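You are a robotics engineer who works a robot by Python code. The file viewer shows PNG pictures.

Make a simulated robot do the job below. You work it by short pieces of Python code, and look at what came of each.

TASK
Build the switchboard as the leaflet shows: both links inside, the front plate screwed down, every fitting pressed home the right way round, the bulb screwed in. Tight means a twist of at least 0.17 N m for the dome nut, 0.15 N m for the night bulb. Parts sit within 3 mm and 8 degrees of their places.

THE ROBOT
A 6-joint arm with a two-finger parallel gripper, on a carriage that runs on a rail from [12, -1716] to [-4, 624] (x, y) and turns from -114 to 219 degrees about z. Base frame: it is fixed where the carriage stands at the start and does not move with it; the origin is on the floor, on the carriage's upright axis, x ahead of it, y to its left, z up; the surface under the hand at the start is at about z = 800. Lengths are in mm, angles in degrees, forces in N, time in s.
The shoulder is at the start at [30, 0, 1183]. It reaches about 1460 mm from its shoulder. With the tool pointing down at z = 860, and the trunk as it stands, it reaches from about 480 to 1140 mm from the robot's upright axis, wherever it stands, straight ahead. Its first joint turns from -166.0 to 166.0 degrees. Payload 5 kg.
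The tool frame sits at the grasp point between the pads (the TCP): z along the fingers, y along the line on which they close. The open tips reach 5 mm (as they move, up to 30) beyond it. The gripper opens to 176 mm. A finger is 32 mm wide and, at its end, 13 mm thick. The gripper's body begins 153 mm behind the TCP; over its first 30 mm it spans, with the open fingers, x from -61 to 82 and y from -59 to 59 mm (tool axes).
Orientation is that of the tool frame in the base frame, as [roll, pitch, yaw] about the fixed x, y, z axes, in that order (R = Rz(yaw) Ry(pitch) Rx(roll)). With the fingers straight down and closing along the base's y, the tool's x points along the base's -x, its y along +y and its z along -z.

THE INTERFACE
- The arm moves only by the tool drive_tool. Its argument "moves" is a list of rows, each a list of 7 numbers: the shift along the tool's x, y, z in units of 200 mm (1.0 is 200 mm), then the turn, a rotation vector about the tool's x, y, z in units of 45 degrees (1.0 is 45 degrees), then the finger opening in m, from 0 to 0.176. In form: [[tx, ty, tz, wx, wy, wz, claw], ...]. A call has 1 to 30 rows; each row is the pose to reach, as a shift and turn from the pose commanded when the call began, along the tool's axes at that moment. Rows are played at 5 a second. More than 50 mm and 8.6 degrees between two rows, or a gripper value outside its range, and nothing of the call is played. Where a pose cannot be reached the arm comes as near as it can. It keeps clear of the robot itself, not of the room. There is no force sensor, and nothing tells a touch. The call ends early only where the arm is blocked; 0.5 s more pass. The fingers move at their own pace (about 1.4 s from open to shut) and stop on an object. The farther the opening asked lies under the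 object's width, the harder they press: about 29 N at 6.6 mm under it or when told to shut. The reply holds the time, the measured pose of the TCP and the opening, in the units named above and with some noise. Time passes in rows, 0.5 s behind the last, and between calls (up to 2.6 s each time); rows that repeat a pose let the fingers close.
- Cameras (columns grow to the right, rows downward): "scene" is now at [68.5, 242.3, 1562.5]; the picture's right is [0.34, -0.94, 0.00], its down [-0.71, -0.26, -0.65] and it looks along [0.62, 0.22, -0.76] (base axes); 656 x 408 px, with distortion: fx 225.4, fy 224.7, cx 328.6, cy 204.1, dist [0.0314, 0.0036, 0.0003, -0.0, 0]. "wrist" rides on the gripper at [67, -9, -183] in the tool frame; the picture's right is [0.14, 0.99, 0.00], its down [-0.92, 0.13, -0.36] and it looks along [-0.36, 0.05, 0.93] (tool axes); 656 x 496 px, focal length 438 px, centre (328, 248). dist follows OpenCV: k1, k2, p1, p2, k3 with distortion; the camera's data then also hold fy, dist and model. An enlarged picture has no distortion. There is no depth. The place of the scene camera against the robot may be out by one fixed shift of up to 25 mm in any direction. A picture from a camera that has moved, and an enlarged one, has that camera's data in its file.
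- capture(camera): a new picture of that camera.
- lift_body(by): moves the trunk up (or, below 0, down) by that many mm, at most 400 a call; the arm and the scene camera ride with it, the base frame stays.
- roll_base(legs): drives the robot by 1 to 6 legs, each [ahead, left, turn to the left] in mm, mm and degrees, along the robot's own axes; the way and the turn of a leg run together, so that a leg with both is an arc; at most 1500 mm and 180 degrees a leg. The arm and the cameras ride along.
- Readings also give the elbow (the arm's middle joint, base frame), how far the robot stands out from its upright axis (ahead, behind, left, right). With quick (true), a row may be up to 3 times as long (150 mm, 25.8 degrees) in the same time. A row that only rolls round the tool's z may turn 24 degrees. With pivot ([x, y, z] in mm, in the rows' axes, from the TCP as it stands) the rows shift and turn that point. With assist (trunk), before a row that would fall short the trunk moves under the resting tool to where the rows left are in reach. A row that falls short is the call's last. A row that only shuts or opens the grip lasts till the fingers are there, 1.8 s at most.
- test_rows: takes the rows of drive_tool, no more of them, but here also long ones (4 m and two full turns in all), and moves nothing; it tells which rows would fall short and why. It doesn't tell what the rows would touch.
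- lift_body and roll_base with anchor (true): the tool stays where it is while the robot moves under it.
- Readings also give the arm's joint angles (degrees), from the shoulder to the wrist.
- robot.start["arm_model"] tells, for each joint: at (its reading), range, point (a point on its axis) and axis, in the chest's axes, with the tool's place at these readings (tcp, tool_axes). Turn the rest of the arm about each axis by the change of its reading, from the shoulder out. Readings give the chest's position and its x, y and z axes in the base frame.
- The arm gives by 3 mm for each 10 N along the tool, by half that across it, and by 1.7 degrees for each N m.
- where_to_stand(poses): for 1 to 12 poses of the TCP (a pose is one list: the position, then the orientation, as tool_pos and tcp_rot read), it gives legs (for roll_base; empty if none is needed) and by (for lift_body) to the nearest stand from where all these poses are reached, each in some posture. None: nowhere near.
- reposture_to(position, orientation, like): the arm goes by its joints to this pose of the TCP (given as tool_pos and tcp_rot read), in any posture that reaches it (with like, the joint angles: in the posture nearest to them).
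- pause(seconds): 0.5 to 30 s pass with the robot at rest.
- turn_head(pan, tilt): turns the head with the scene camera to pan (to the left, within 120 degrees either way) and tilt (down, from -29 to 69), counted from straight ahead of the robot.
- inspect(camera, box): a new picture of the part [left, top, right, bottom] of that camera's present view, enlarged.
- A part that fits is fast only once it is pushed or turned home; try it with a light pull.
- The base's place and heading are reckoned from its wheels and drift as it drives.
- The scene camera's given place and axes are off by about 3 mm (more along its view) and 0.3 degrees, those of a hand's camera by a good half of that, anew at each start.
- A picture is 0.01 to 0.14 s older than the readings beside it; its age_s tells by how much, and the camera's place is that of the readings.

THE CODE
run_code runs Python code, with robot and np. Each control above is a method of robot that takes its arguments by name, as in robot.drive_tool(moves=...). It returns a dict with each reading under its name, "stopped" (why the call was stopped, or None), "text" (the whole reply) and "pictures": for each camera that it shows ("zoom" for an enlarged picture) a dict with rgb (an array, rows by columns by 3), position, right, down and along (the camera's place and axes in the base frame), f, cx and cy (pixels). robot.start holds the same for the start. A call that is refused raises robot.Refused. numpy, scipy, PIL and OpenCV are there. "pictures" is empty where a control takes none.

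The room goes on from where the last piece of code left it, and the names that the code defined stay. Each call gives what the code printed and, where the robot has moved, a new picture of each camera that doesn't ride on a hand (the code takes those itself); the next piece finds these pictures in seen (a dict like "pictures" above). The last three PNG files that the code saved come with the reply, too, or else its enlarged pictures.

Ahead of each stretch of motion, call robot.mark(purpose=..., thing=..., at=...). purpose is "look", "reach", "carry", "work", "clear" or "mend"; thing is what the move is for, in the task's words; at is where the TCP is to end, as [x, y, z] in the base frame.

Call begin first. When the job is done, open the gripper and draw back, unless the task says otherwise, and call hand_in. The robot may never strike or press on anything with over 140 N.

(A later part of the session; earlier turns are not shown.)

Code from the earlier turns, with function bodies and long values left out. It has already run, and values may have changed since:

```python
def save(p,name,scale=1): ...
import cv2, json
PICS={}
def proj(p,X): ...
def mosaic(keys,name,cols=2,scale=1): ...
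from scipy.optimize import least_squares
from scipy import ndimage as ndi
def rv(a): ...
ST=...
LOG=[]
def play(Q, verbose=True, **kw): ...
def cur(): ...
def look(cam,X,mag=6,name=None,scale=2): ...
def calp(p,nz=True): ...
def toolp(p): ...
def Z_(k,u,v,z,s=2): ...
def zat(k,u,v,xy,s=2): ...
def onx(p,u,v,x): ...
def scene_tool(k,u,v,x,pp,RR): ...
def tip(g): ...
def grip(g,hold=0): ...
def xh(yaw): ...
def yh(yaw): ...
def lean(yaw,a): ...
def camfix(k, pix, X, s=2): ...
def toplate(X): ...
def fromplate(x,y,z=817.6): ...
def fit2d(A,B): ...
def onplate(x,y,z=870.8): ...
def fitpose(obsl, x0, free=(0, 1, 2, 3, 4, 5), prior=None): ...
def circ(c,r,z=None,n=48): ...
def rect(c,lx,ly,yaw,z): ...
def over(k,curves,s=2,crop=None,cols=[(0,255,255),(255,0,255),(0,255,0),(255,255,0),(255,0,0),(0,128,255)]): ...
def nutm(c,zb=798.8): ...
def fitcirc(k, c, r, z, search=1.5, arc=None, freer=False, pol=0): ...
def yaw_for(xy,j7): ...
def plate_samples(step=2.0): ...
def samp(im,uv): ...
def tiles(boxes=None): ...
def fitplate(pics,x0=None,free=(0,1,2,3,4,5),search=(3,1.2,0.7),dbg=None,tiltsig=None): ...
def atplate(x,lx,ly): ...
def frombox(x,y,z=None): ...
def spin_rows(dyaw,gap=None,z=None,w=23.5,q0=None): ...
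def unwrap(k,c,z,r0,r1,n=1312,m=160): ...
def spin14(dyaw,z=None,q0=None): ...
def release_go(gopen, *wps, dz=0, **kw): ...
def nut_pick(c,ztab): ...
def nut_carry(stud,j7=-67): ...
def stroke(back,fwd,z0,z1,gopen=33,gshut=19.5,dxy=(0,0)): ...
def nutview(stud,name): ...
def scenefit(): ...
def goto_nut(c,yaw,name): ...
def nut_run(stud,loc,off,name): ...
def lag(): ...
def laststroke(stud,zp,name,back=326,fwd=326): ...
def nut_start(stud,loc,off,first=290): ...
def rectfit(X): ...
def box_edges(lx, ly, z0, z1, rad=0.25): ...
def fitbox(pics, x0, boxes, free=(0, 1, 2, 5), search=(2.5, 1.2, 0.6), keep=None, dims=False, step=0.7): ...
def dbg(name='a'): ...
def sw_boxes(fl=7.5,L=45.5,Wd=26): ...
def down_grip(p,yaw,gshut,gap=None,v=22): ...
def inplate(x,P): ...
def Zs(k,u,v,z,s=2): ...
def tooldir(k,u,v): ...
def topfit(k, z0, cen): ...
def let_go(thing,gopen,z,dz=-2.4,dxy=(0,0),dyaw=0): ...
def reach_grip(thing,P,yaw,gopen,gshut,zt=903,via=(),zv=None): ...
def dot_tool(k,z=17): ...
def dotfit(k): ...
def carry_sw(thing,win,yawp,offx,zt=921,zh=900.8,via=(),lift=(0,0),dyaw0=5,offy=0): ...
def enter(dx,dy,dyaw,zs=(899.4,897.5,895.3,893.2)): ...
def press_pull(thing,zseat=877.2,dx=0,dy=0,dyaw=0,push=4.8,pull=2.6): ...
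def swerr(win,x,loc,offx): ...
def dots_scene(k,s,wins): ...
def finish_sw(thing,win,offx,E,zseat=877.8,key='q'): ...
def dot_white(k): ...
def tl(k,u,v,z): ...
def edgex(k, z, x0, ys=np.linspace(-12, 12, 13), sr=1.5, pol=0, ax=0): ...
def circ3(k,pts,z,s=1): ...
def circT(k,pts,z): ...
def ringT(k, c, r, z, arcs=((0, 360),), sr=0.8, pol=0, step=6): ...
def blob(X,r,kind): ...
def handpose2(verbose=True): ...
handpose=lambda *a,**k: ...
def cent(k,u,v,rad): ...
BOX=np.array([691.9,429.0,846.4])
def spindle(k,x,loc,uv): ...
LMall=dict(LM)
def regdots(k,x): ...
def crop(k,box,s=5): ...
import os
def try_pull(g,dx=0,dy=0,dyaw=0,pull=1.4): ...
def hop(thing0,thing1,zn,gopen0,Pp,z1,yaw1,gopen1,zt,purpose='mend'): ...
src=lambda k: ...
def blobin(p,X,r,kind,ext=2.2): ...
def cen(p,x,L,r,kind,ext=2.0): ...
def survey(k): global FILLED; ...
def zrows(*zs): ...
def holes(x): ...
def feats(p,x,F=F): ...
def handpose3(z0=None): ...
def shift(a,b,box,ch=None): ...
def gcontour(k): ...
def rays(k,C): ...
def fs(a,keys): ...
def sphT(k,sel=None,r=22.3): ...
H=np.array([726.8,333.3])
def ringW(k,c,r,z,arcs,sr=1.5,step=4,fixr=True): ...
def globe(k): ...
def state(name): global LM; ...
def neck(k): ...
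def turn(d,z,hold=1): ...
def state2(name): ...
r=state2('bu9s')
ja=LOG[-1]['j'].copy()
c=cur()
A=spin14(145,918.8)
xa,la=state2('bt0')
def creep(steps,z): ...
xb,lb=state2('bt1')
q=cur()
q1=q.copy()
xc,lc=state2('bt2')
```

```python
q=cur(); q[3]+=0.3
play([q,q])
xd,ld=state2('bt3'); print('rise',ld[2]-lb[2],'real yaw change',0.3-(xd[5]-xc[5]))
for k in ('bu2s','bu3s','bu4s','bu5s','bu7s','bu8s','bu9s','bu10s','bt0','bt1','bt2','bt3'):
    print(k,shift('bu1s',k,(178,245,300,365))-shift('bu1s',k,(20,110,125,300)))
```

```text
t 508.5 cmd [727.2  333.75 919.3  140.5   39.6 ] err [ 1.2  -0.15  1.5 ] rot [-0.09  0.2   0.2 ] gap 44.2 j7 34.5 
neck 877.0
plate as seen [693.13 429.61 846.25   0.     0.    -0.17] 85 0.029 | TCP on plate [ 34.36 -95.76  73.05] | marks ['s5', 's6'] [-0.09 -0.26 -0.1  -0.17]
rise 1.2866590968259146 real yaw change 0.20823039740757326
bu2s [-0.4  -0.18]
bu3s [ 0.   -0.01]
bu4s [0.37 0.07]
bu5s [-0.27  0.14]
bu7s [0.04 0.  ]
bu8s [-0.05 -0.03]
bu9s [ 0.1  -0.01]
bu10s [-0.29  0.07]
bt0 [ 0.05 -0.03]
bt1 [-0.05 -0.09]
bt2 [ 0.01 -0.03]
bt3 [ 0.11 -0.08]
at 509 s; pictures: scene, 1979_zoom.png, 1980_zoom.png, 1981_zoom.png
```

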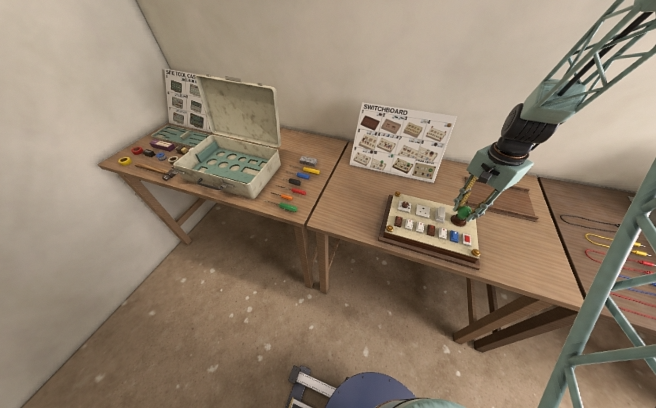

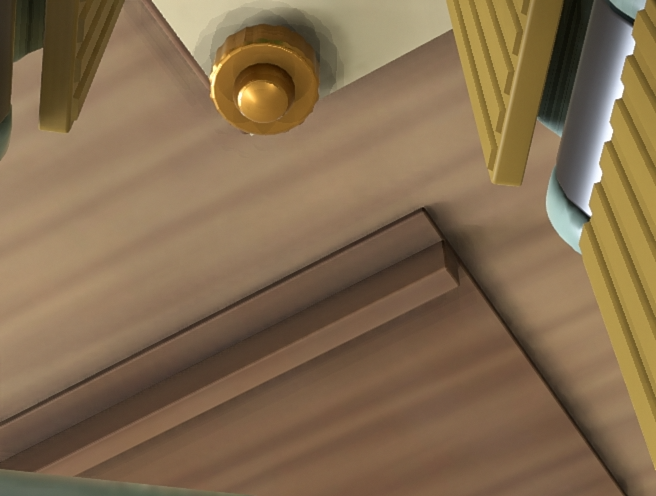

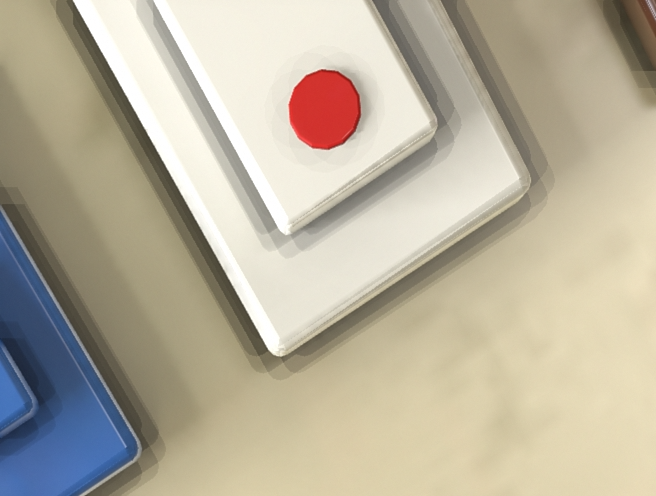

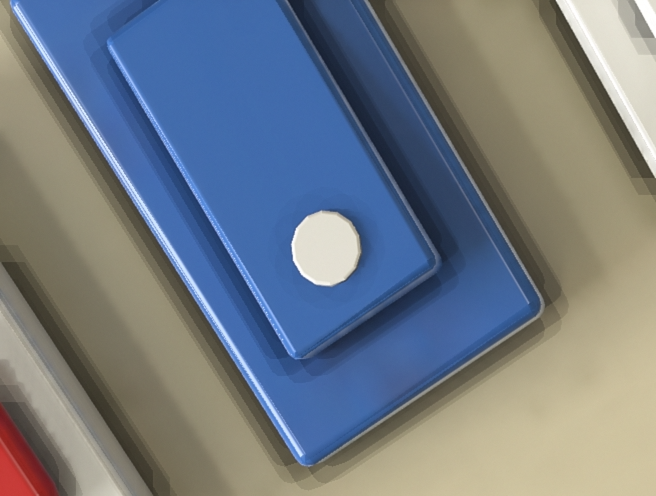

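```python
mosaic([crop(k,(170,190,390,375),4) for k in ['bt2','bt3']],'a',cols=2)
def shift2(a,b,box,R=6):
    A=np.asarray(PICS[a]['rgb']).astype(np.float32).mean(2); B=np.asarray(PICS[b]['rgb']).astype(np.float32).mean(2); l,t,r,bt=box
    A=cv2.resize(A,None,fx=4,fy=4,interpolation=cv2.INTER_CUBIC);B=cv2.resize(B,None,fx=4,fy=4,interpolation=cv2.INTER_CUBIC)
    M=cv2.matchTemplate(B[4*(t-R):4*(bt+R),4*(l-R):4*(r+R)],A[4*t:4*bt,4*l:4*r],cv2.TM_CCOEFF_NORMED); i,j=np.unravel_index(np.argmax(M),M.shape)
    f=lambda a,b,c:0.5*(a-c)/(a-2*b+c)
    try: return np.round([(j+f(*M[i,j-1:j+2]))/4-R,(i+f(*M[i-1:i+2,j]))/4-R],2)
    except Exception: return np.array([j/4-R,i/4-R])
for k in ('bu2s','bu3s','bu4s','bu5s','bu7s','bu8s','bu9s','bu10s','bt0','bt1','bt2','bt3'):
    print(k,shift2('bu1s',k,(176,275,330,366)),shift2('bu1s',k,(20,110,125,300)))
```

```text
bu2s [0.46 0.3 ] [0.49 0.27]
bu3s [-0.51 -0.21] [-0.3  -0.08]
bu4s [-0.83 -0.47] [-0.73 -0.31]
bu5s [-0.85  0.01] [-0.06 -0.07]
bu7s [-0.32 -0.03] [-0.16 -0.09]
bu8s [-0.37 -0.04] [-0.18  0.04]
bu9s [-0.3 -0.5] [-0.19 -0.07]
bu10s [-0.54  0.02] [-0.1  -0.02]
bt0 [0.07 0.02] [-0.05 -0.1 ]
bt1 [-0.28 -0.05] [-0.09  0.  ]
bt2 [-0.1  -0.07] [0.04 0.1 ]
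bt3 [-2.39 -1.87] [-0.08  0.1 ]
at 509 s; pictures: a.png
```

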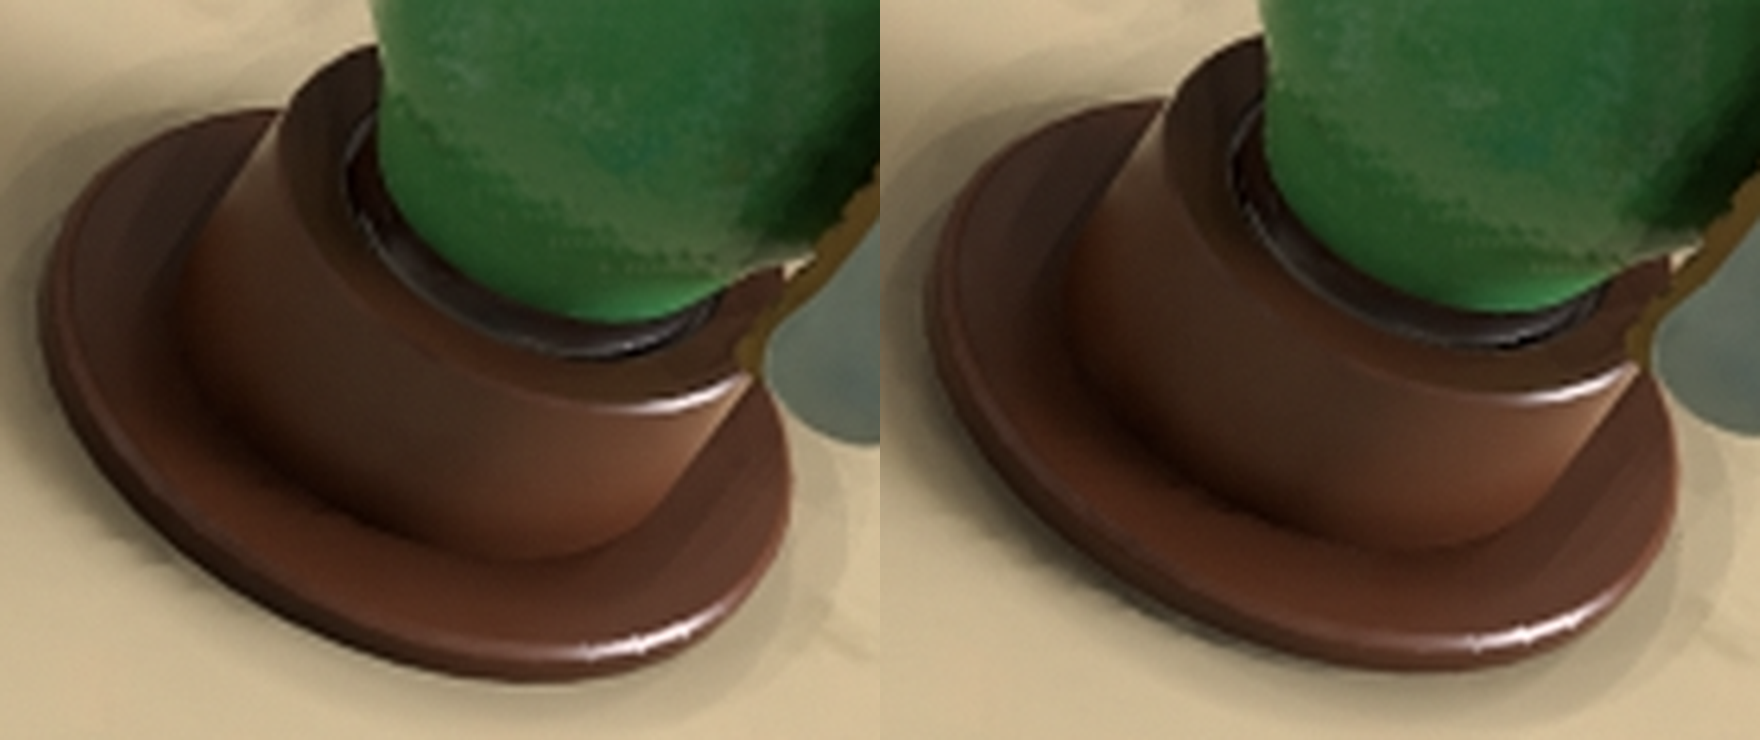

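```python
print([(k,PICS[k]['shot'],round(PICS[k]['f'])) for k in ('hops','hors','fcps','fcrs','fcfin','t3a','t3b','t3c','bu1s','bt2')])
def rectify(k,z=849.,res=0.1,x=(-85,75),y=(-150,-5)):
    p=PICS[k] if isinstance(k,str) else k; q=calp(p,False); im=np.asarray(p['rgb']).astype(np.float32)
    xs=np.arange(x[1],x[0],-res)+BOX[0]; ys=np.arange(y[1],y[0],-res)+BOX[1]; GY,GX=np.meshgrid(ys,xs)
    uv=proj(q,np.c_[GX.ravel(),GY.ravel(),np.full(GX.size,z)]).reshape(*GX.shape,2).astype(np.float32)
    return cv2.remap(im,uv[...,0]-0.5,uv[...,1]-0.5,cv2.INTER_CUBIC)
mosaic([np.clip(rectify(k,res=0.25),0,255) for k in ('hors','fcps','fcrs','t3a','bu1s','bu5s')],'a',cols=3)
```

```text
[('hops', 'S143', 2741), ('hors', 'S146', 2741), ('fcps', 'S149', 2729), ('fcrs', 'S152', 2729), ('fcfin', 'S155', 2729), ('t3a', 'S181', 2741), ('t3b', 'S182', 2741), ('t3c', 'S183', 2741), ('bu1s', 'S187', 2741), ('bt2', 'S199', 2741)]
at 509 s; pictures: a.png
```

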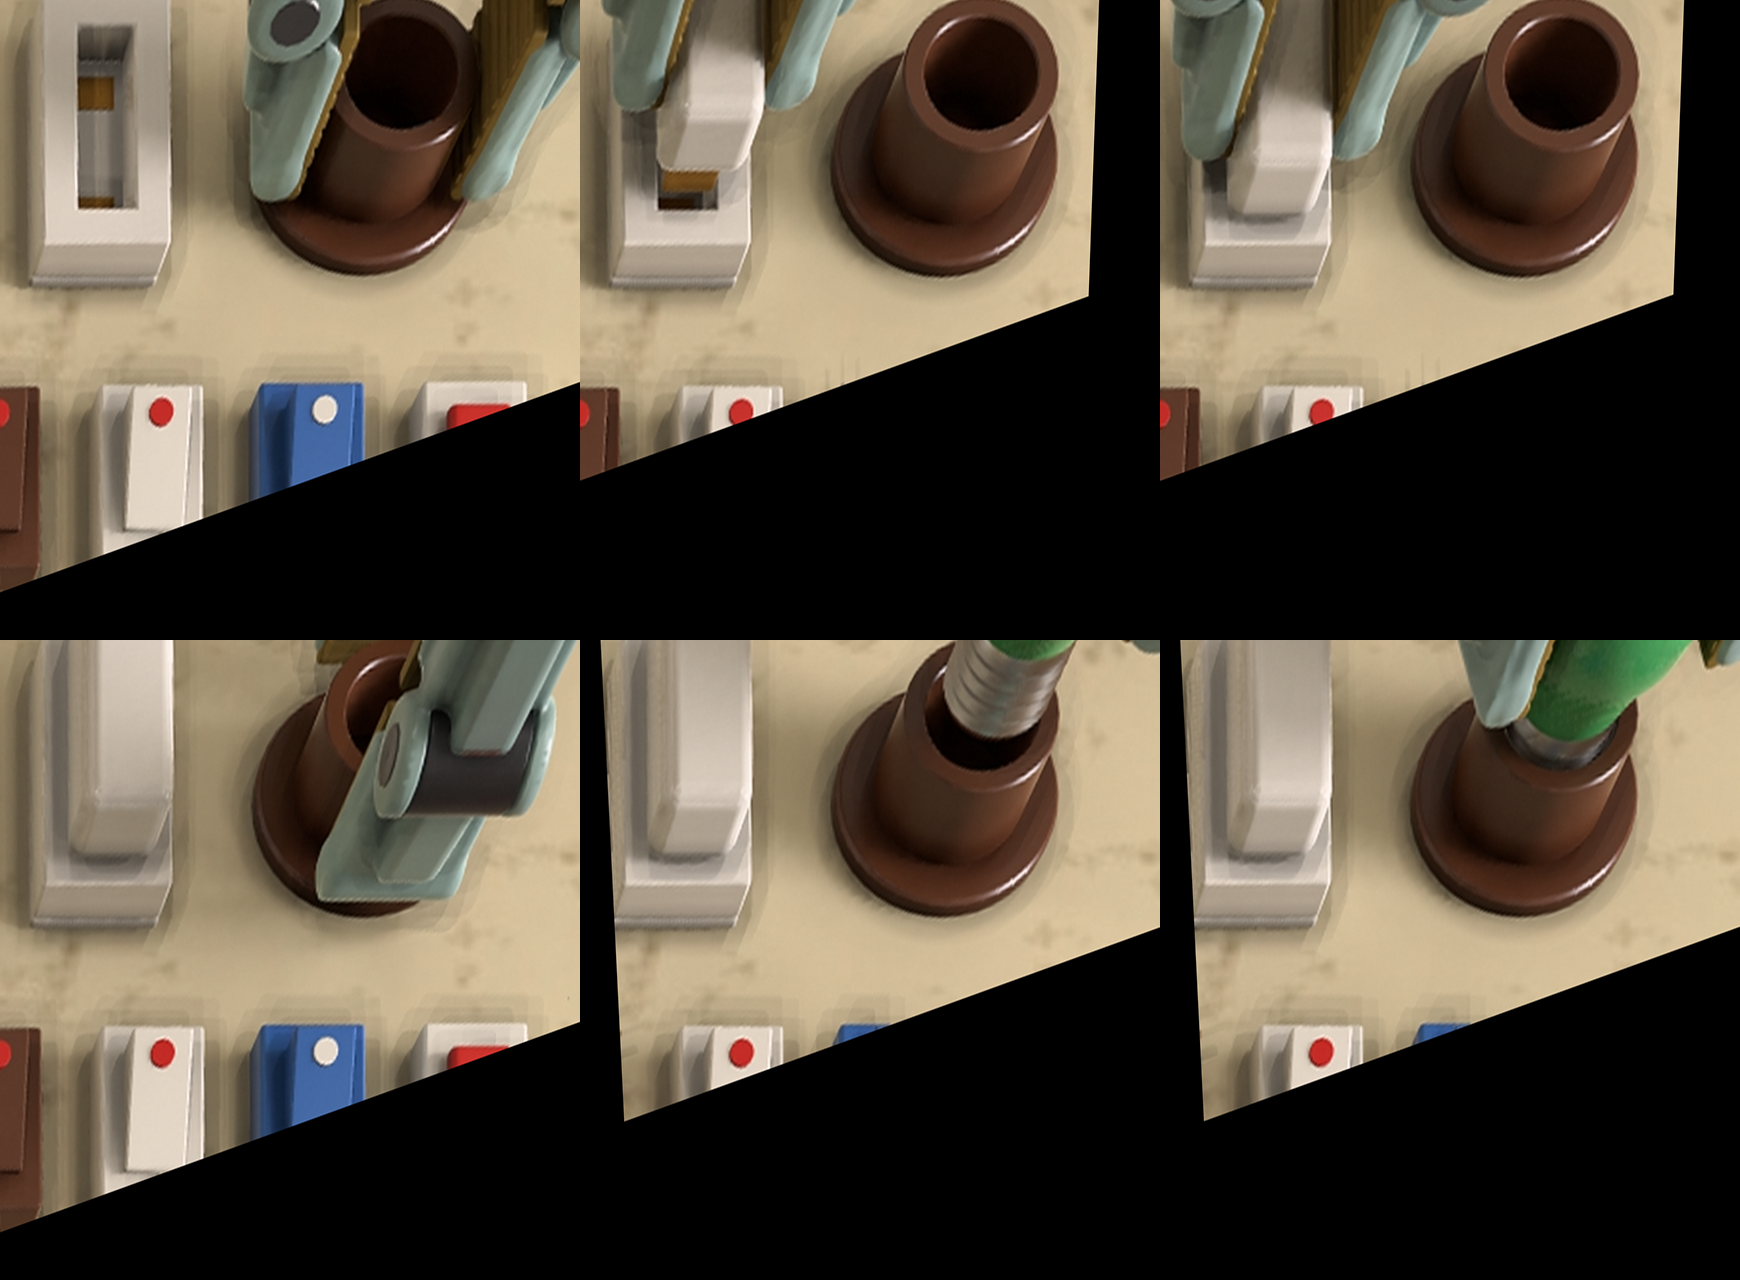

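```python
RES=0.1
def rp(xp,yp): return ((-5-yp)/RES,(75-xp)/RES)   # col,row
RE={k:rectify(k) for k in ('hors','fcps','fcrs','fcfin','t3a','t3b','t3c','bu1s','bu2s','bu3s','bu4s','bu5s','bu6s','bu7s','bu8s','bu9s','bu10s','bt0','bt1','bt2','bt3')}
def tm(A,B,box,R=25):
    l,t,r,b=[int(v) for v in box]; f=lambda I:cv2.GaussianBlur(np.log(I+20),(0,0),2)
    a=f(A);bb=f(B); ga=np.dstack([cv2.Sobel(a.mean(2),cv2.CV_32F,1,0),cv2.Sobel(a.mean(2),cv2.CV_32F,0,1),cv2.Sobel(a[...,0]-a[...,1],cv2.CV_32F,1,0)]); gb=np.dstack([cv2.Sobel(bb.mean(2),cv2.CV_32F,1,0),cv2.Sobel(bb.mean(2),cv2.CV_32F,0,1),cv2.Sobel(bb[...,0]-bb[...,1],cv2.CV_32F,1,0)])
    M=cv2.matchTemplate(gb[t-R:b+R,l-R:r+R],ga[t:b,l:r],cv2.TM_CCORR_NORMED); i,j=np.unravel_index(np.argmax(M),M.shape); g=lambda a,b,c:0.5*(a-c)/(a-2*b+c)
    if not(0<i<2*R and 0<j<2*R): return np.array([np.nan,np.nan])
    return -np.array([i+g(*M[i-1:i+2,j])-R,j+g(*M[i,j-1:j+2])-R])*RES   # dx,dy
def flange_edge(I):
    c=np.array([365,160])*2.5; ang=np.radians(np.arange(-10,200,3)); rr=np.arange(255,320,0.5); out=[]
    for a in ang:
        uv=np.c_[c[0]+rr*np.cos(a),c[1]+rr*np.sin(a)]; P=np.stack([ndi.map_coordinates(I[...,ch],[uv[:,1],uv[:,0]],order=1) for ch in range(3)],1)
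        g=ndi.gaussian_filter1d(np.sqrt(P[:,1]+5),3,order=1); j=np.argmax(g[8:-25])+8
        ok=P[j+20,0]>P[j+20,1]*1.04 and P[j+20,1]>85 and P[max(j-14,0),1]<60 and P[max(j-14,0),0]>P[max(j-14,0),1]
        out.append(rr[j]*RES if ok else np.nan)
    return ang,np.array(out)
ang,e0=flange_edge(RE['fcps'])
for k,I in RE.items():
    _,e=flange_edge(I); ok=np.isfinite(e+e0); A=np.c_[-np.sin(ang),-np.cos(ang)][ok]
    s=least_squares(lambda t:A@t-(e-e0)[ok],[0,0],loss='soft_l1',f_scale=0.05).x
    d5=tm(RE['fcps'],I,(140*2.5,378*2.5,212*2.5,417*2.5)); fb=tm(RE['fcps'],I,(100*2.5,232*2.5,182*2.5,292*2.5))
    print(k,ok.sum(),'flange',np.round(s,2),'s5',np.round(d5,2),'fuse',np.round(fb,2),'rel',np.round(s-fb,2),np.round(s-d5,2))
```

```text
code210:5: RuntimeWarning: invalid value encountered in log
  l,t,r,b=[int(v) for v in box]; f=lambda I:cv2.GaussianBlur(np.log(I+20),(0,0),2)
hors 27 flange [ 0.31 -0.19] s5 [nan nan] fuse [ 0.27 -0.07] rel [ 0.03 -0.12] [nan nan]
fcps 31 flange [0. 0.] s5 [nan nan] fuse [0. 0.] rel [-0. -0.] [nan nan]
fcrs 28 flange [-0.05 -0.11] s5 [nan nan] fuse [-0.08 -0.1 ] rel [ 0.03 -0.02] [nan nan]
fcfin 3 flange [-0.45 -0.22] s5 [nan nan] fuse [-0.19 -0.27] rel [-0.26  0.05] [nan nan]
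t3a 21 flange [-0.14 -0.51] s5 [nan nan] fuse [-0.1  -0.38] rel [-0.04 -0.12] [nan nan]
t3b 24 flange [-0.05 -0.49] s5 [nan nan] fuse [-0.11 -0.33] rel [ 0.06 -0.16] [nan nan]
t3c 26 flange [ 0.   -0.31] s5 [nan nan] fuse [ 0.01 -0.17] rel [-0.01 -0.13] [nan nan]
bu1s 30 flange [-0.05 -0.18] s5 [nan nan] fuse [-0.08 -0.11] rel [ 0.02 -0.07] [nan nan]
bu2s 29 flange [-0.01 -0.35] s5 [nan nan] fuse [ 0.   -0.22] rel [-0.01 -0.12] [nan nan]
bu3s 30 flange [ 0.23 -0.04] s5 [nan nan] fuse [0.15 0.04] rel [ 0.08 -0.08] [nan nan]
bu4s 30 flange [ 0.17 -0.06] s5 [nan nan] fuse [ 0.16 -0.08] rel [0.01 0.02] [nan nan]
bu5s 31 flange [0.01 0.09] s5 [nan nan] fuse [ 0.17 -0.08] rel [-0.16  0.17] [nan nan]
bu6s 31 flange [ 0.08 -0.02] s5 [nan nan] fuse [ 0.08 -0.  ] rel [-0.   -0.01] [nan nan]
bu7s 30 flange [ 0.08 -0.01] s5 [nan nan] fuse [ 0.09 -0.  ] rel [-0.01 -0.01] [nan nan]
bu8s 31 flange [ 0.07 -0.03] s5 [nan nan] fuse [ 0.07 -0.01] rel [-0.   -0.03] [nan nan]
bu9s 30 flange [ 0.33 -0.14] s5 [nan nan] fuse [ 0.08 -0.04] rel [ 0.25 -0.11] [nan nan]
bu10s 31 flange [-0.04  0.02] s5 [nan nan] fuse [-0.02 -0.03] rel [-0.02  0.05] [nan nan]
bt0 29 flange [-0.03 -0.2 ] s5 [nan nan] fuse [ 0.09 -0.07] rel [-0.12 -0.12] [nan nan]
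bt1 31 flange [-0.01 -0.03] s5 [nan nan] fuse [-0.01 -0.01] rel [-0.   -0.01] [nan nan]
bt2 30 flange [-0. -0.] s5 [nan nan] fuse [0.02 0.02] rel [-0.03 -0.02] [nan nan]
bt3 20 flange [ 1.14 -0.48] s5 [nan nan] fuse [ 0.04 -0.  ] rel [ 1.1  -0.48] [nan nan]
at 509 s; pictures: none, as the robot has not moved
```

```python
look('wrist',ST['p']+[0,0,-58]+12*xh(ST['yaw']),5,'hn'); 
def facet(k,x,yaw,z=0.5,r0=28,half=62,pol=1,plot=None):
    p=PICS[k]; q=calp(p,False); im=np.asarray(p['rgb']).astype(np.float32); R=rv([0,0,x[5]]); A=np.arange(yaw-half,yaw+half,0.25); o=np.arange(-2.2,2.2,0.02); out=[]
    Hh,W=im.shape[:2]
    for a in np.radians(A):
        L=np.c_[35+(r0+o)*np.cos(a),-96+(r0+o)*np.sin(a),np.full(len(o),z)]; uv=proj(q,x[:3]+L@R.T)
        P=samp(im,uv[None])[0]; g=ndi.gaussian_filter1d(P[:,1],4,order=1); j=np.argmax(g[10:-10])+10
        ok=uv[j,1]>3 and 3<uv[j,0]<W-3 and g[j]>1 and P[min(j+30,len(o)-1),0]>P[min(j+30,len(o)-1),2]
        a_,b_,c_=g[j-1:j+2]; out.append(r0+o[j]+0.01*(a_-c_)/(a_-2*b_+c_) if ok else np.nan)
    r=np.array(out); ok=np.isfinite(r); A=A[ok]; r=r[ok]; t=np.radians(A); res={}
    for N in (16,20,24,28,32,36,40,48):
        M=np.c_[np.vander((A-yaw)/half,5),np.cos(N*t),np.sin(N*t)]; f=least_squares(lambda c:M@c-r,np.linalg.lstsq(M,r,rcond=None)[0],loss='soft_l1',f_scale=0.03); c=f.x
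        res[N]=(round(float(np.hypot(*c[-2:])),3),round(float(np.degrees(np.arctan2(c[-1],c[-2]))/N),2))
    N=max(res,key=lambda n:res[n][0]); print(k,len(A),'best',N,res[N],'24:',res[24],'32:',res[32]); return A,r
A,r=facet('hn',xd,ST['yaw'],z=2.0)
x335=np.array([692.71,429.74,847.29,0,0,0.1]); facet('bh',x335,335); facet('bu1',x335,335)
facet('bu2',np.array([691.77,429.58,846.57,0,0,0.13]),335);facet('bu3',np.array([691.48,429.87,845.46,0,0,0.18]),335)
facet('bu4',np.array([691.58,429.72,846.03,0,0,0.26]),15);facet('bu5',np.array([692.18,429.49,845.66,0,0,0.23]),15)
facet('t3w',np.array([691.78,429.68,847.34,0,0,-0.11]),270)
```

```text
hn 496 best 40 (0.03, -0.91) 24: (0.002, 2.94) 32: (0.012, -3.05)
bh 329 best 16 (0.064, 6.56) 24: (0.032, 4.46) 32: (0.02, 5.47)
bu1 236 best 16 (0.198, 1.71) 24: (0.048, 4.4) 32: (0.013, -3.1)
bu2 378 best 20 (0.061, 3.22) 24: (0.01, 5.87) 32: (0.006, 5.08)
bu3 387 best 16 (0.056, -0.19) 24: (0.009, -5.56) 32: (0.021, 5.09)
bu4 388 best 40 (0.038, -0.55) 24: (0.036, -4.77) 32: (0.008, -3.84)
bu5 409 best 24 (0.074, -5.86) 24: (0.074, -5.86) 32: (0.028, -3.05)
t3w 496 best 16 (0.159, 10.76) 24: (0.081, -0.27) 32: (0.063, -2.58)
at 509 s; pictures: hn.png
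```

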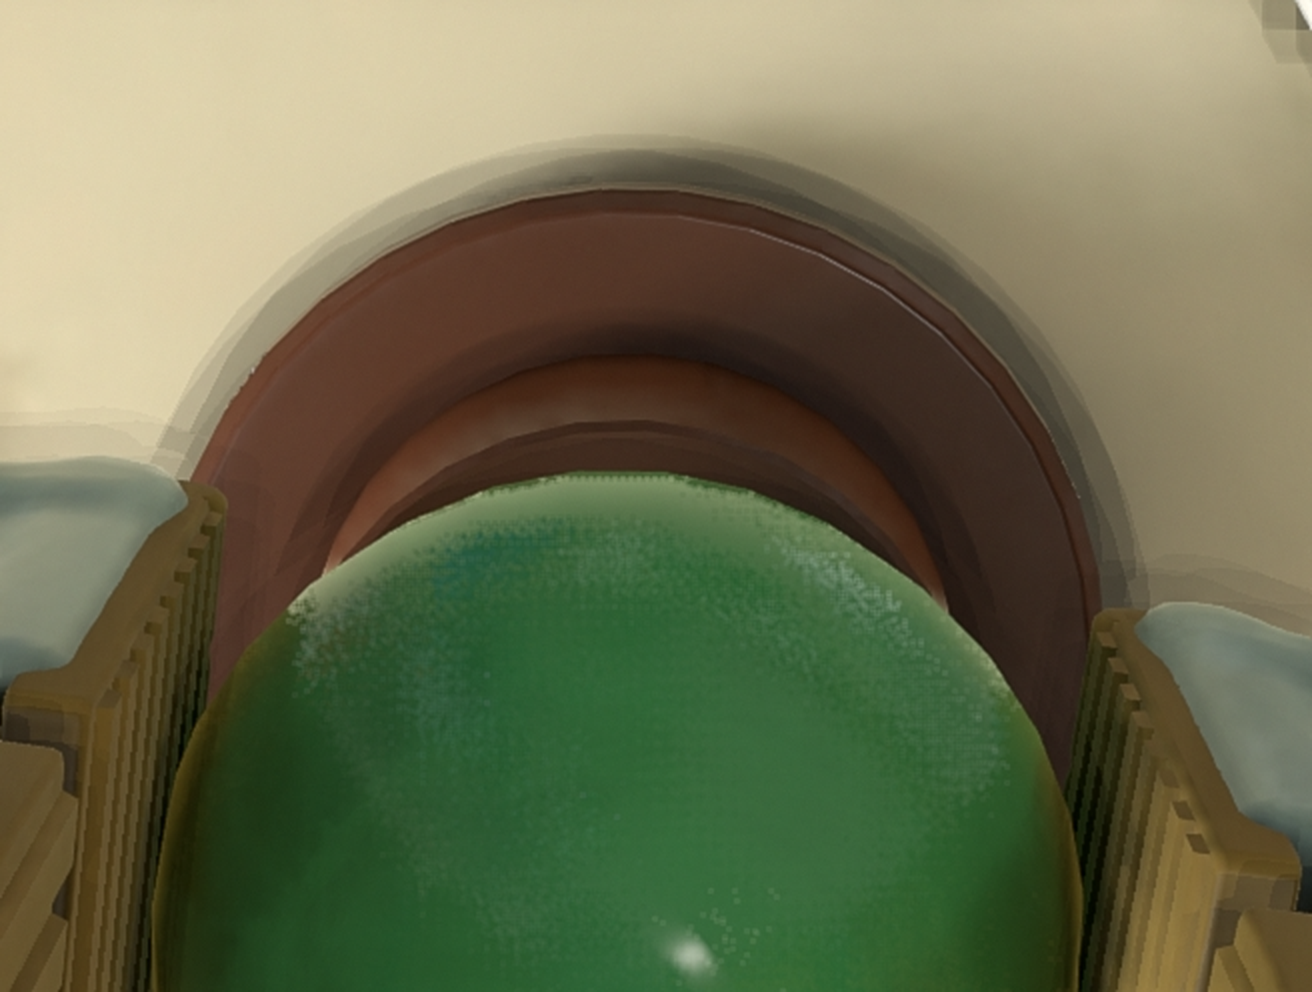

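```python
def facet40(k,x,yaw,z=0.5,half=60,A0=None):
    import io,contextlib
    with contextlib.redirect_stdout(io.StringIO()): A,r=facet(k,x,yaw,z=z,half=half)
    t=np.radians(A); M=np.vander((A-yaw)/half,5); ok=np.ones(len(A),bool)
    for it in range(6):
        c=least_squares(lambda c:(M@c-r)[ok],np.linalg.lstsq(M[ok],r[ok],rcond=None)[0],loss='cauchy',f_scale=0.08).x; e=r-M@c; ok=np.abs(e)<max(0.13,0.6-0.12*it)
    best=[]
    for ph in np.arange(-4.5,4.5,0.05):
        d=np.radians((A-ph)%9-4.5); m=28*np.cos(np.radians(4.5))/np.cos(d)-28; MM=M[ok]; y=(r-m)[ok]; rs=y-MM@np.linalg.lstsq(MM,y,rcond=None)[0]; best.append((np.mean(np.minimum(rs**2,0.04**2)),ph))
    b=min(best); print(k,ok.sum(),'phase',round(b[1],2),'rms',round(b[0]**.5,3),'worst',round(max(best)[0]**.5,3))
facet40('hn',xd,ST['yaw'],z=2.0)
facet40('bh',x335,335,half=30); facet40('bu1',x335,335)
facet40('bu2',np.array([691.77,429.58,846.57,0,0,0.13]),335);facet40('bu3',np.array([691.48,429.87,845.46,0,0,0.18]),335)
facet40('bu4',np.array([691.58,429.72,846.03,0,0,0.26]),15);facet40('bu5',np.array([692.18,429.49,845.66,0,0,0.23]),15)
facet40('t3w',np.array([691.78,429.68,847.34,0,0,-0.11]),270)
print(PICS['hor']['shot'],PICS['hor']['f'])
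```

```text
hn 423 phase -0.9 rms 0.016 worst 0.033
bh 65 phase -0.15 rms 0.012 worst 0.03
bu1 169 phase 1.4 rms 0.028 worst 0.03
bu2 297 phase 0.1 rms 0.032 worst 0.035
bu3 294 phase 0.6 rms 0.032 worst 0.035
bu4 267 phase 0.2 rms 0.03 worst 0.033
bu5 236 phase -0.95 rms 0.029 worst 0.035
t3w 366 phase 0.55 rms 0.027 worst 0.034
W146 1401.7
at 509 s; pictures: none, as the robot has not moved
```

```python
q=cur(); q[3]+=0.75
robot.mark(purpose='mend',thing='lamp holder',at=[float(q[0]),float(q[1]),918.1])
play([[q[0],q[1],z,q[3],q[4]] for z in (922.5,926.5,926.5,923.5,920.5,918,915.6,913.6)])
xe,le=state2('bt4')
look('wrist',ST['p']+[0,0,-53]+12*xh(ST['yaw']),5,'hn2'); facet40('hn2',xe,ST['yaw'],z=0.7)
def flrel(k):
    I=rectify(k); _,e=flange_edge(I); ok=np.isfinite(e+e0); A=np.c_[-np.sin(ang),-np.cos(ang)][ok]
    s=least_squares(lambda t:A@t-(e-e0)[ok],[0,0],loss='soft_l1',f_scale=0.05).x; fb=tm(np.maximum(RE['fcps'],0),np.maximum(I,0),(100*2.5,232*2.5,182*2.5,292*2.5)); print(k,'flange rel',np.round(s-fb,2))
flrel('bt4')
```

```text
t 510.4 cmd [727.2  333.75 913.6  141.25  39.6 ] err [-0.6  -0.35  6.4 ] rot [-0.09  0.2   0.15] gap 44.2 j7 33.9 
neck 875.75
plate as seen [692.57 429.48 841.93   0.     0.     0.09] 85 0.027 | TCP on plate [ 34.49 -95.78  71.67] | marks ['s5', 's6'] [-0.09 -0.25 -0.1  -0.19]
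hn2 379 phase -0.85 rms 0.019 worst 0.033
bt4 flange rel [ 0.14 -0.  ]
at 510 s; pictures: scene, hn2.png
```

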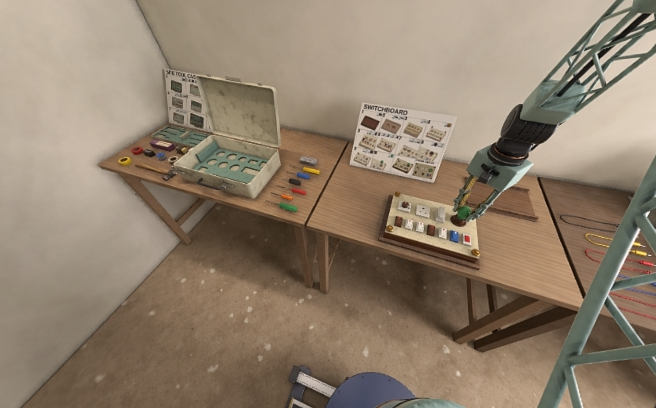

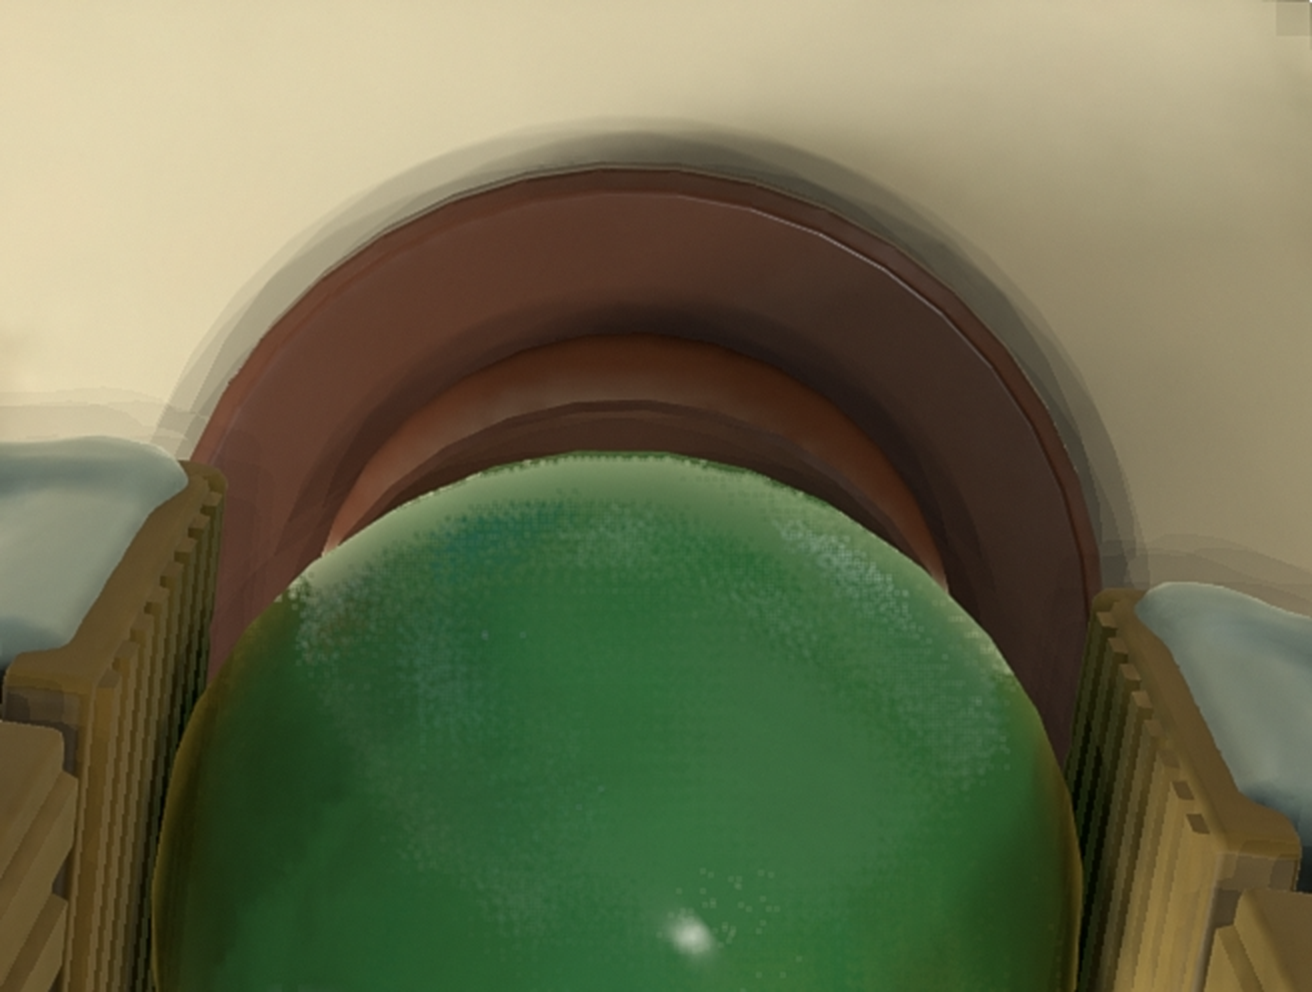

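```python
zrows(916.6,918.95,918.95)
xf,lf=state2('bt5'); print('rise',lf[2]-le[2]); flrel('bt5')
def facetC(k,x,yaw,z=0.5,half=60):
    import io,contextlib
    with contextlib.redirect_stdout(io.StringIO()): A,r=facet(k,x,yaw,z=z,half=half)
    P=np.c_[r*np.cos(np.radians(A)),r*np.sin(np.radians(A))]
    f=least_squares(lambda c:np.linalg.norm(P-c[:2],axis=1)-c[2],[0,0,28.],loss='cauchy',f_scale=0.06); best=[]
    for ph in np.arange(-4.5,4.5,0.75):
        def g(c):
            D=P-c[:2]; d=np.radians((np.degrees(np.arctan2(D[:,1],D[:,0]))-c[3])%9-4.5); return np.linalg.norm(D,axis=1)-c[2]*np.cos(np.radians(4.5))/np.cos(d)
        s=least_squares(g,[*f.x,ph],loss='cauchy',f_scale=0.02); best.append((s.cost,s.x,np.median(np.abs(s.fun))))
    b=min(best,key=lambda t:t[0]); print(k,len(A),np.round(b[1],2),round(b[2],3))
look('wrist',ST['p']+[0,0,-58]+12*xh(ST['yaw']),5,'hn3'); os.remove('hn3.png')
facetC('hn',xd,140.5,z=2.0); facetC('hn2',xe,141.25,z=0.7); facetC('hn3',xf,141.25,z=0.7)
facetC('bu2',np.array([691.77,429.58,846.57,0,0,0.13]),335,half=50);facetC('bu4',np.array([691.58,429.72,846.03,0,0,0.26]),15,half=50);facetC('bu5',np.array([692.18,429.49,845.66,0,0,0.23]),15,half=50)
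mosaic([crop(k,(170,190,390,375),4) for k in ['bt4','bt5']],'a',cols=2)
```

```text
t 511.3 cmd [727.2  333.75 918.95 141.25  39.6 ] err [0.5  0.25 1.85] rot [-0.09  0.2   0.05] gap 44.2 j7 34.0 
neck 877.8
plate as seen [692.58 429.45 845.35   0.     0.     0.1 ] 87 0.03 | TCP on plate [ 34.46 -95.76  73.6 ] | marks ['s5', 's6'] [-0.08 -0.22 -0.1  -0.15]
rise 1.9301221704906766
bt5 flange rel [ 1.54 -0.42]
hn 480 [ 0.32 -0.37 28.12 -1.16] 0.01
hn2 480 [ 0.46 -0.4  28.17 -0.78] 0.014
hn3 480 [ 0.79 -0.59 28.33  8.17] 0.007
bu2 282 [-0.81  0.19 28.53  0.37] 0.03
bu4 292 [ 1.67 -0.91 26.06  0.05] 0.083
bu5 313 [-0.81 -0.18 28.36 -0.69] 0.037
at 511 s; pictures: scene, a.png
```

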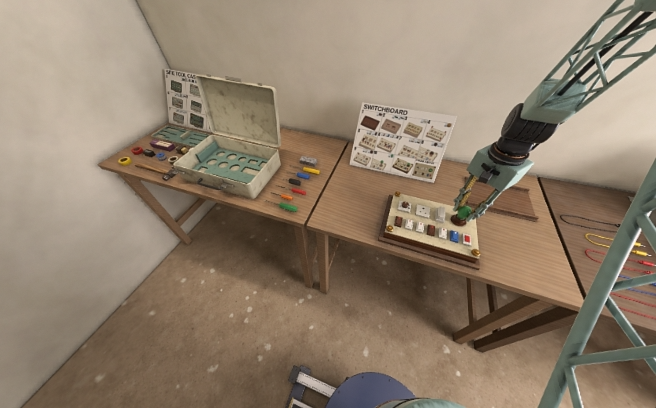

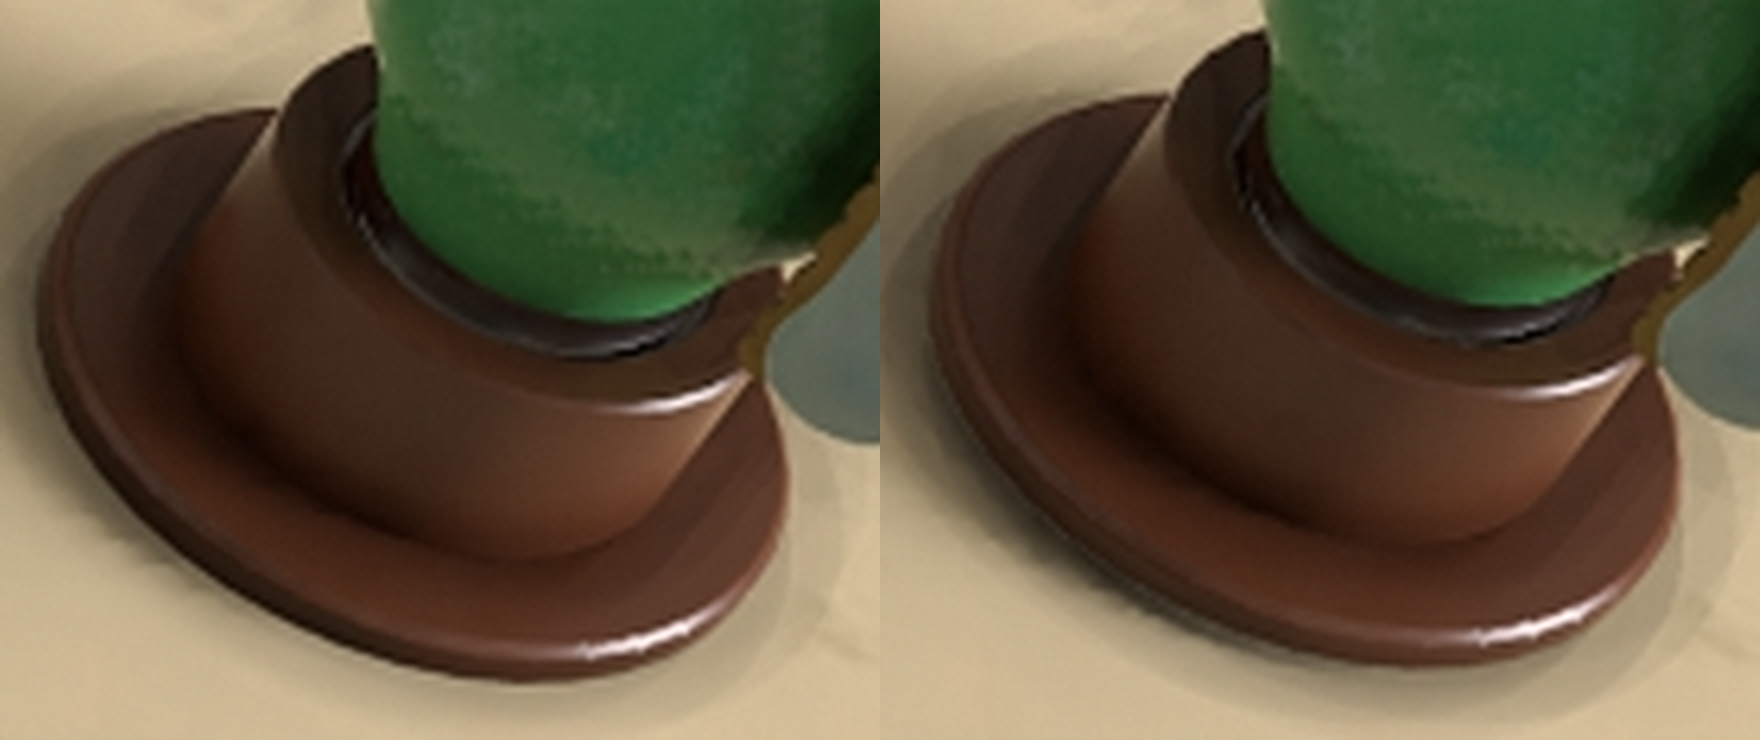

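```python
q=cur(); q[3]+=0.4
robot.mark(purpose='mend',thing='lamp holder',at=[float(q[0]),float(q[1]),882.4])
Q=[[q[0],q[1],z,q[3],q[4]] for z in (923.5,928,928,924,920,917.6)]+[[q[0],q[1],917.6,q[3],48]]
play(Q)
xg,lg=state2('bt6'); flrel('bt6')
look('wrist',ST['p']+[0,0,-58]+12*xh(ST['yaw']),5,'hn4'); facetC('hn4',xg,ST['yaw'],z=0.7); os.remove('hn4.png')
look('wrist',ST['p']+[0,0,-22],3.6,'bu6'); print(sphT('bu6'))
```

```text
t 513.8 cmd [727.2  333.75 917.6  141.65  48.  ] err [ 0.6  -0.35  0.7 ] rot [-0.08  0.06  0.15] gap 48.1 j7 33.3 
neck 876.0
plate as seen [692.36 429.4  846.68   0.     0.    -0.03] 86 0.029 | TCP on plate [ 34.89 -95.63  70.92] | marks ['s5', 's6'] [-0.07 -0.21 -0.09 -0.14]
bt6 flange rel [0.23 0.15]
hn4 480 [ 0.6  -0.26 28.16 -0.35] 0.014
(array([ 0.04, -0.23, 15.04]), 0.128)
at 514 s; pictures: scene, bu6.png
```

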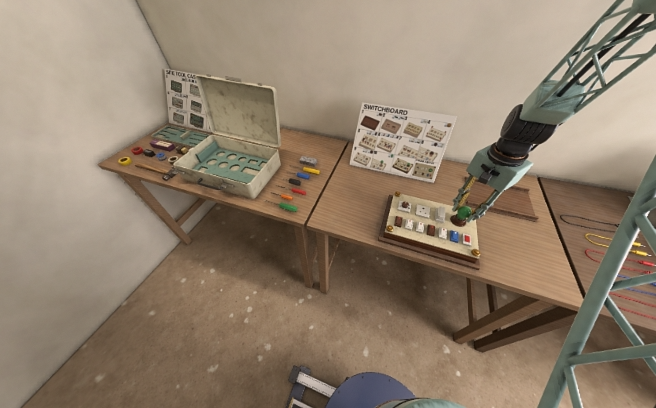

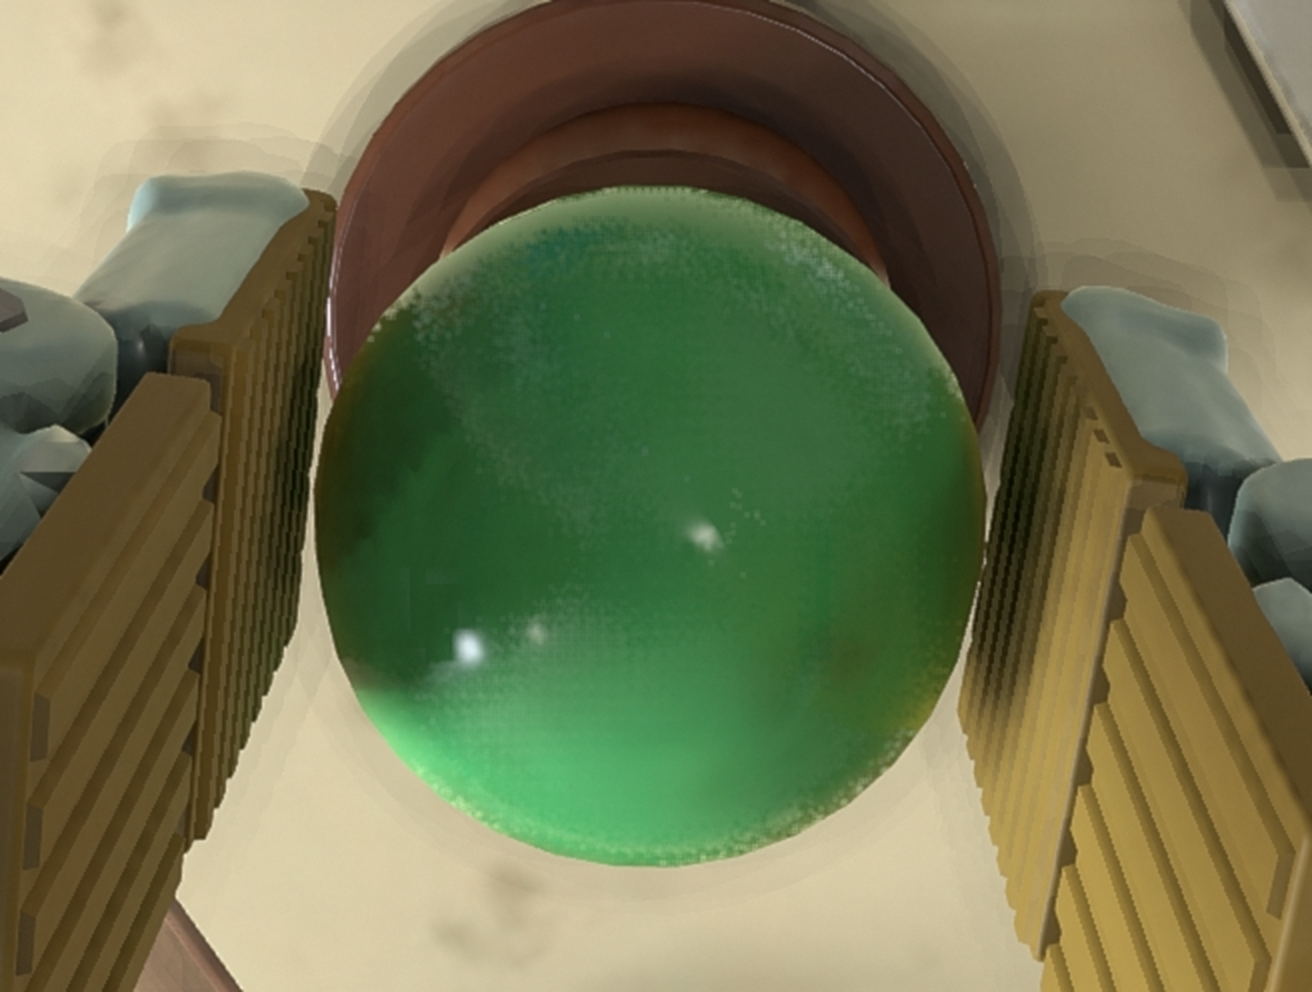

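```python
robot.mark(purpose='mend',thing='lamp holder',at=[float(ST['p'][0]),float(ST['p'][1]),882.4])
zrows(913,904,894.5,887.5,883.5,880,877,875)
xh_,lh=state2('bt7'); flrel('bt7')
look('wrist',frombox(35,-96,848)+12*xh(ST['yaw']),4.2,'hn5'); facetC('hn5',xh_,ST['yaw'],z=0.7,half=45)
save(PICS['bt7'],'a.png',2)
```

```text
t 515.5 cmd [727.2  333.75 875.   141.65  48.  ] err [ 0.   -1.25  6.6 ] rot [-0.08  0.06  0.15] gap 48.7 j7 33.3 
neck 875.9
plate as seen [692.83 429.76 840.21   0.     0.    -0.11] 66 0.03 | TCP on plate [ 34.55 -95.94  34.79] | marks ['s6'] [-0.05 -0.11]
bt7 flange rel [ 0.08 -0.28]
hn5 360 [ 0.51 -0.27 28.16 -0.14] 0.008
at 516 s; pictures: scene, hn5.png, a.png
```

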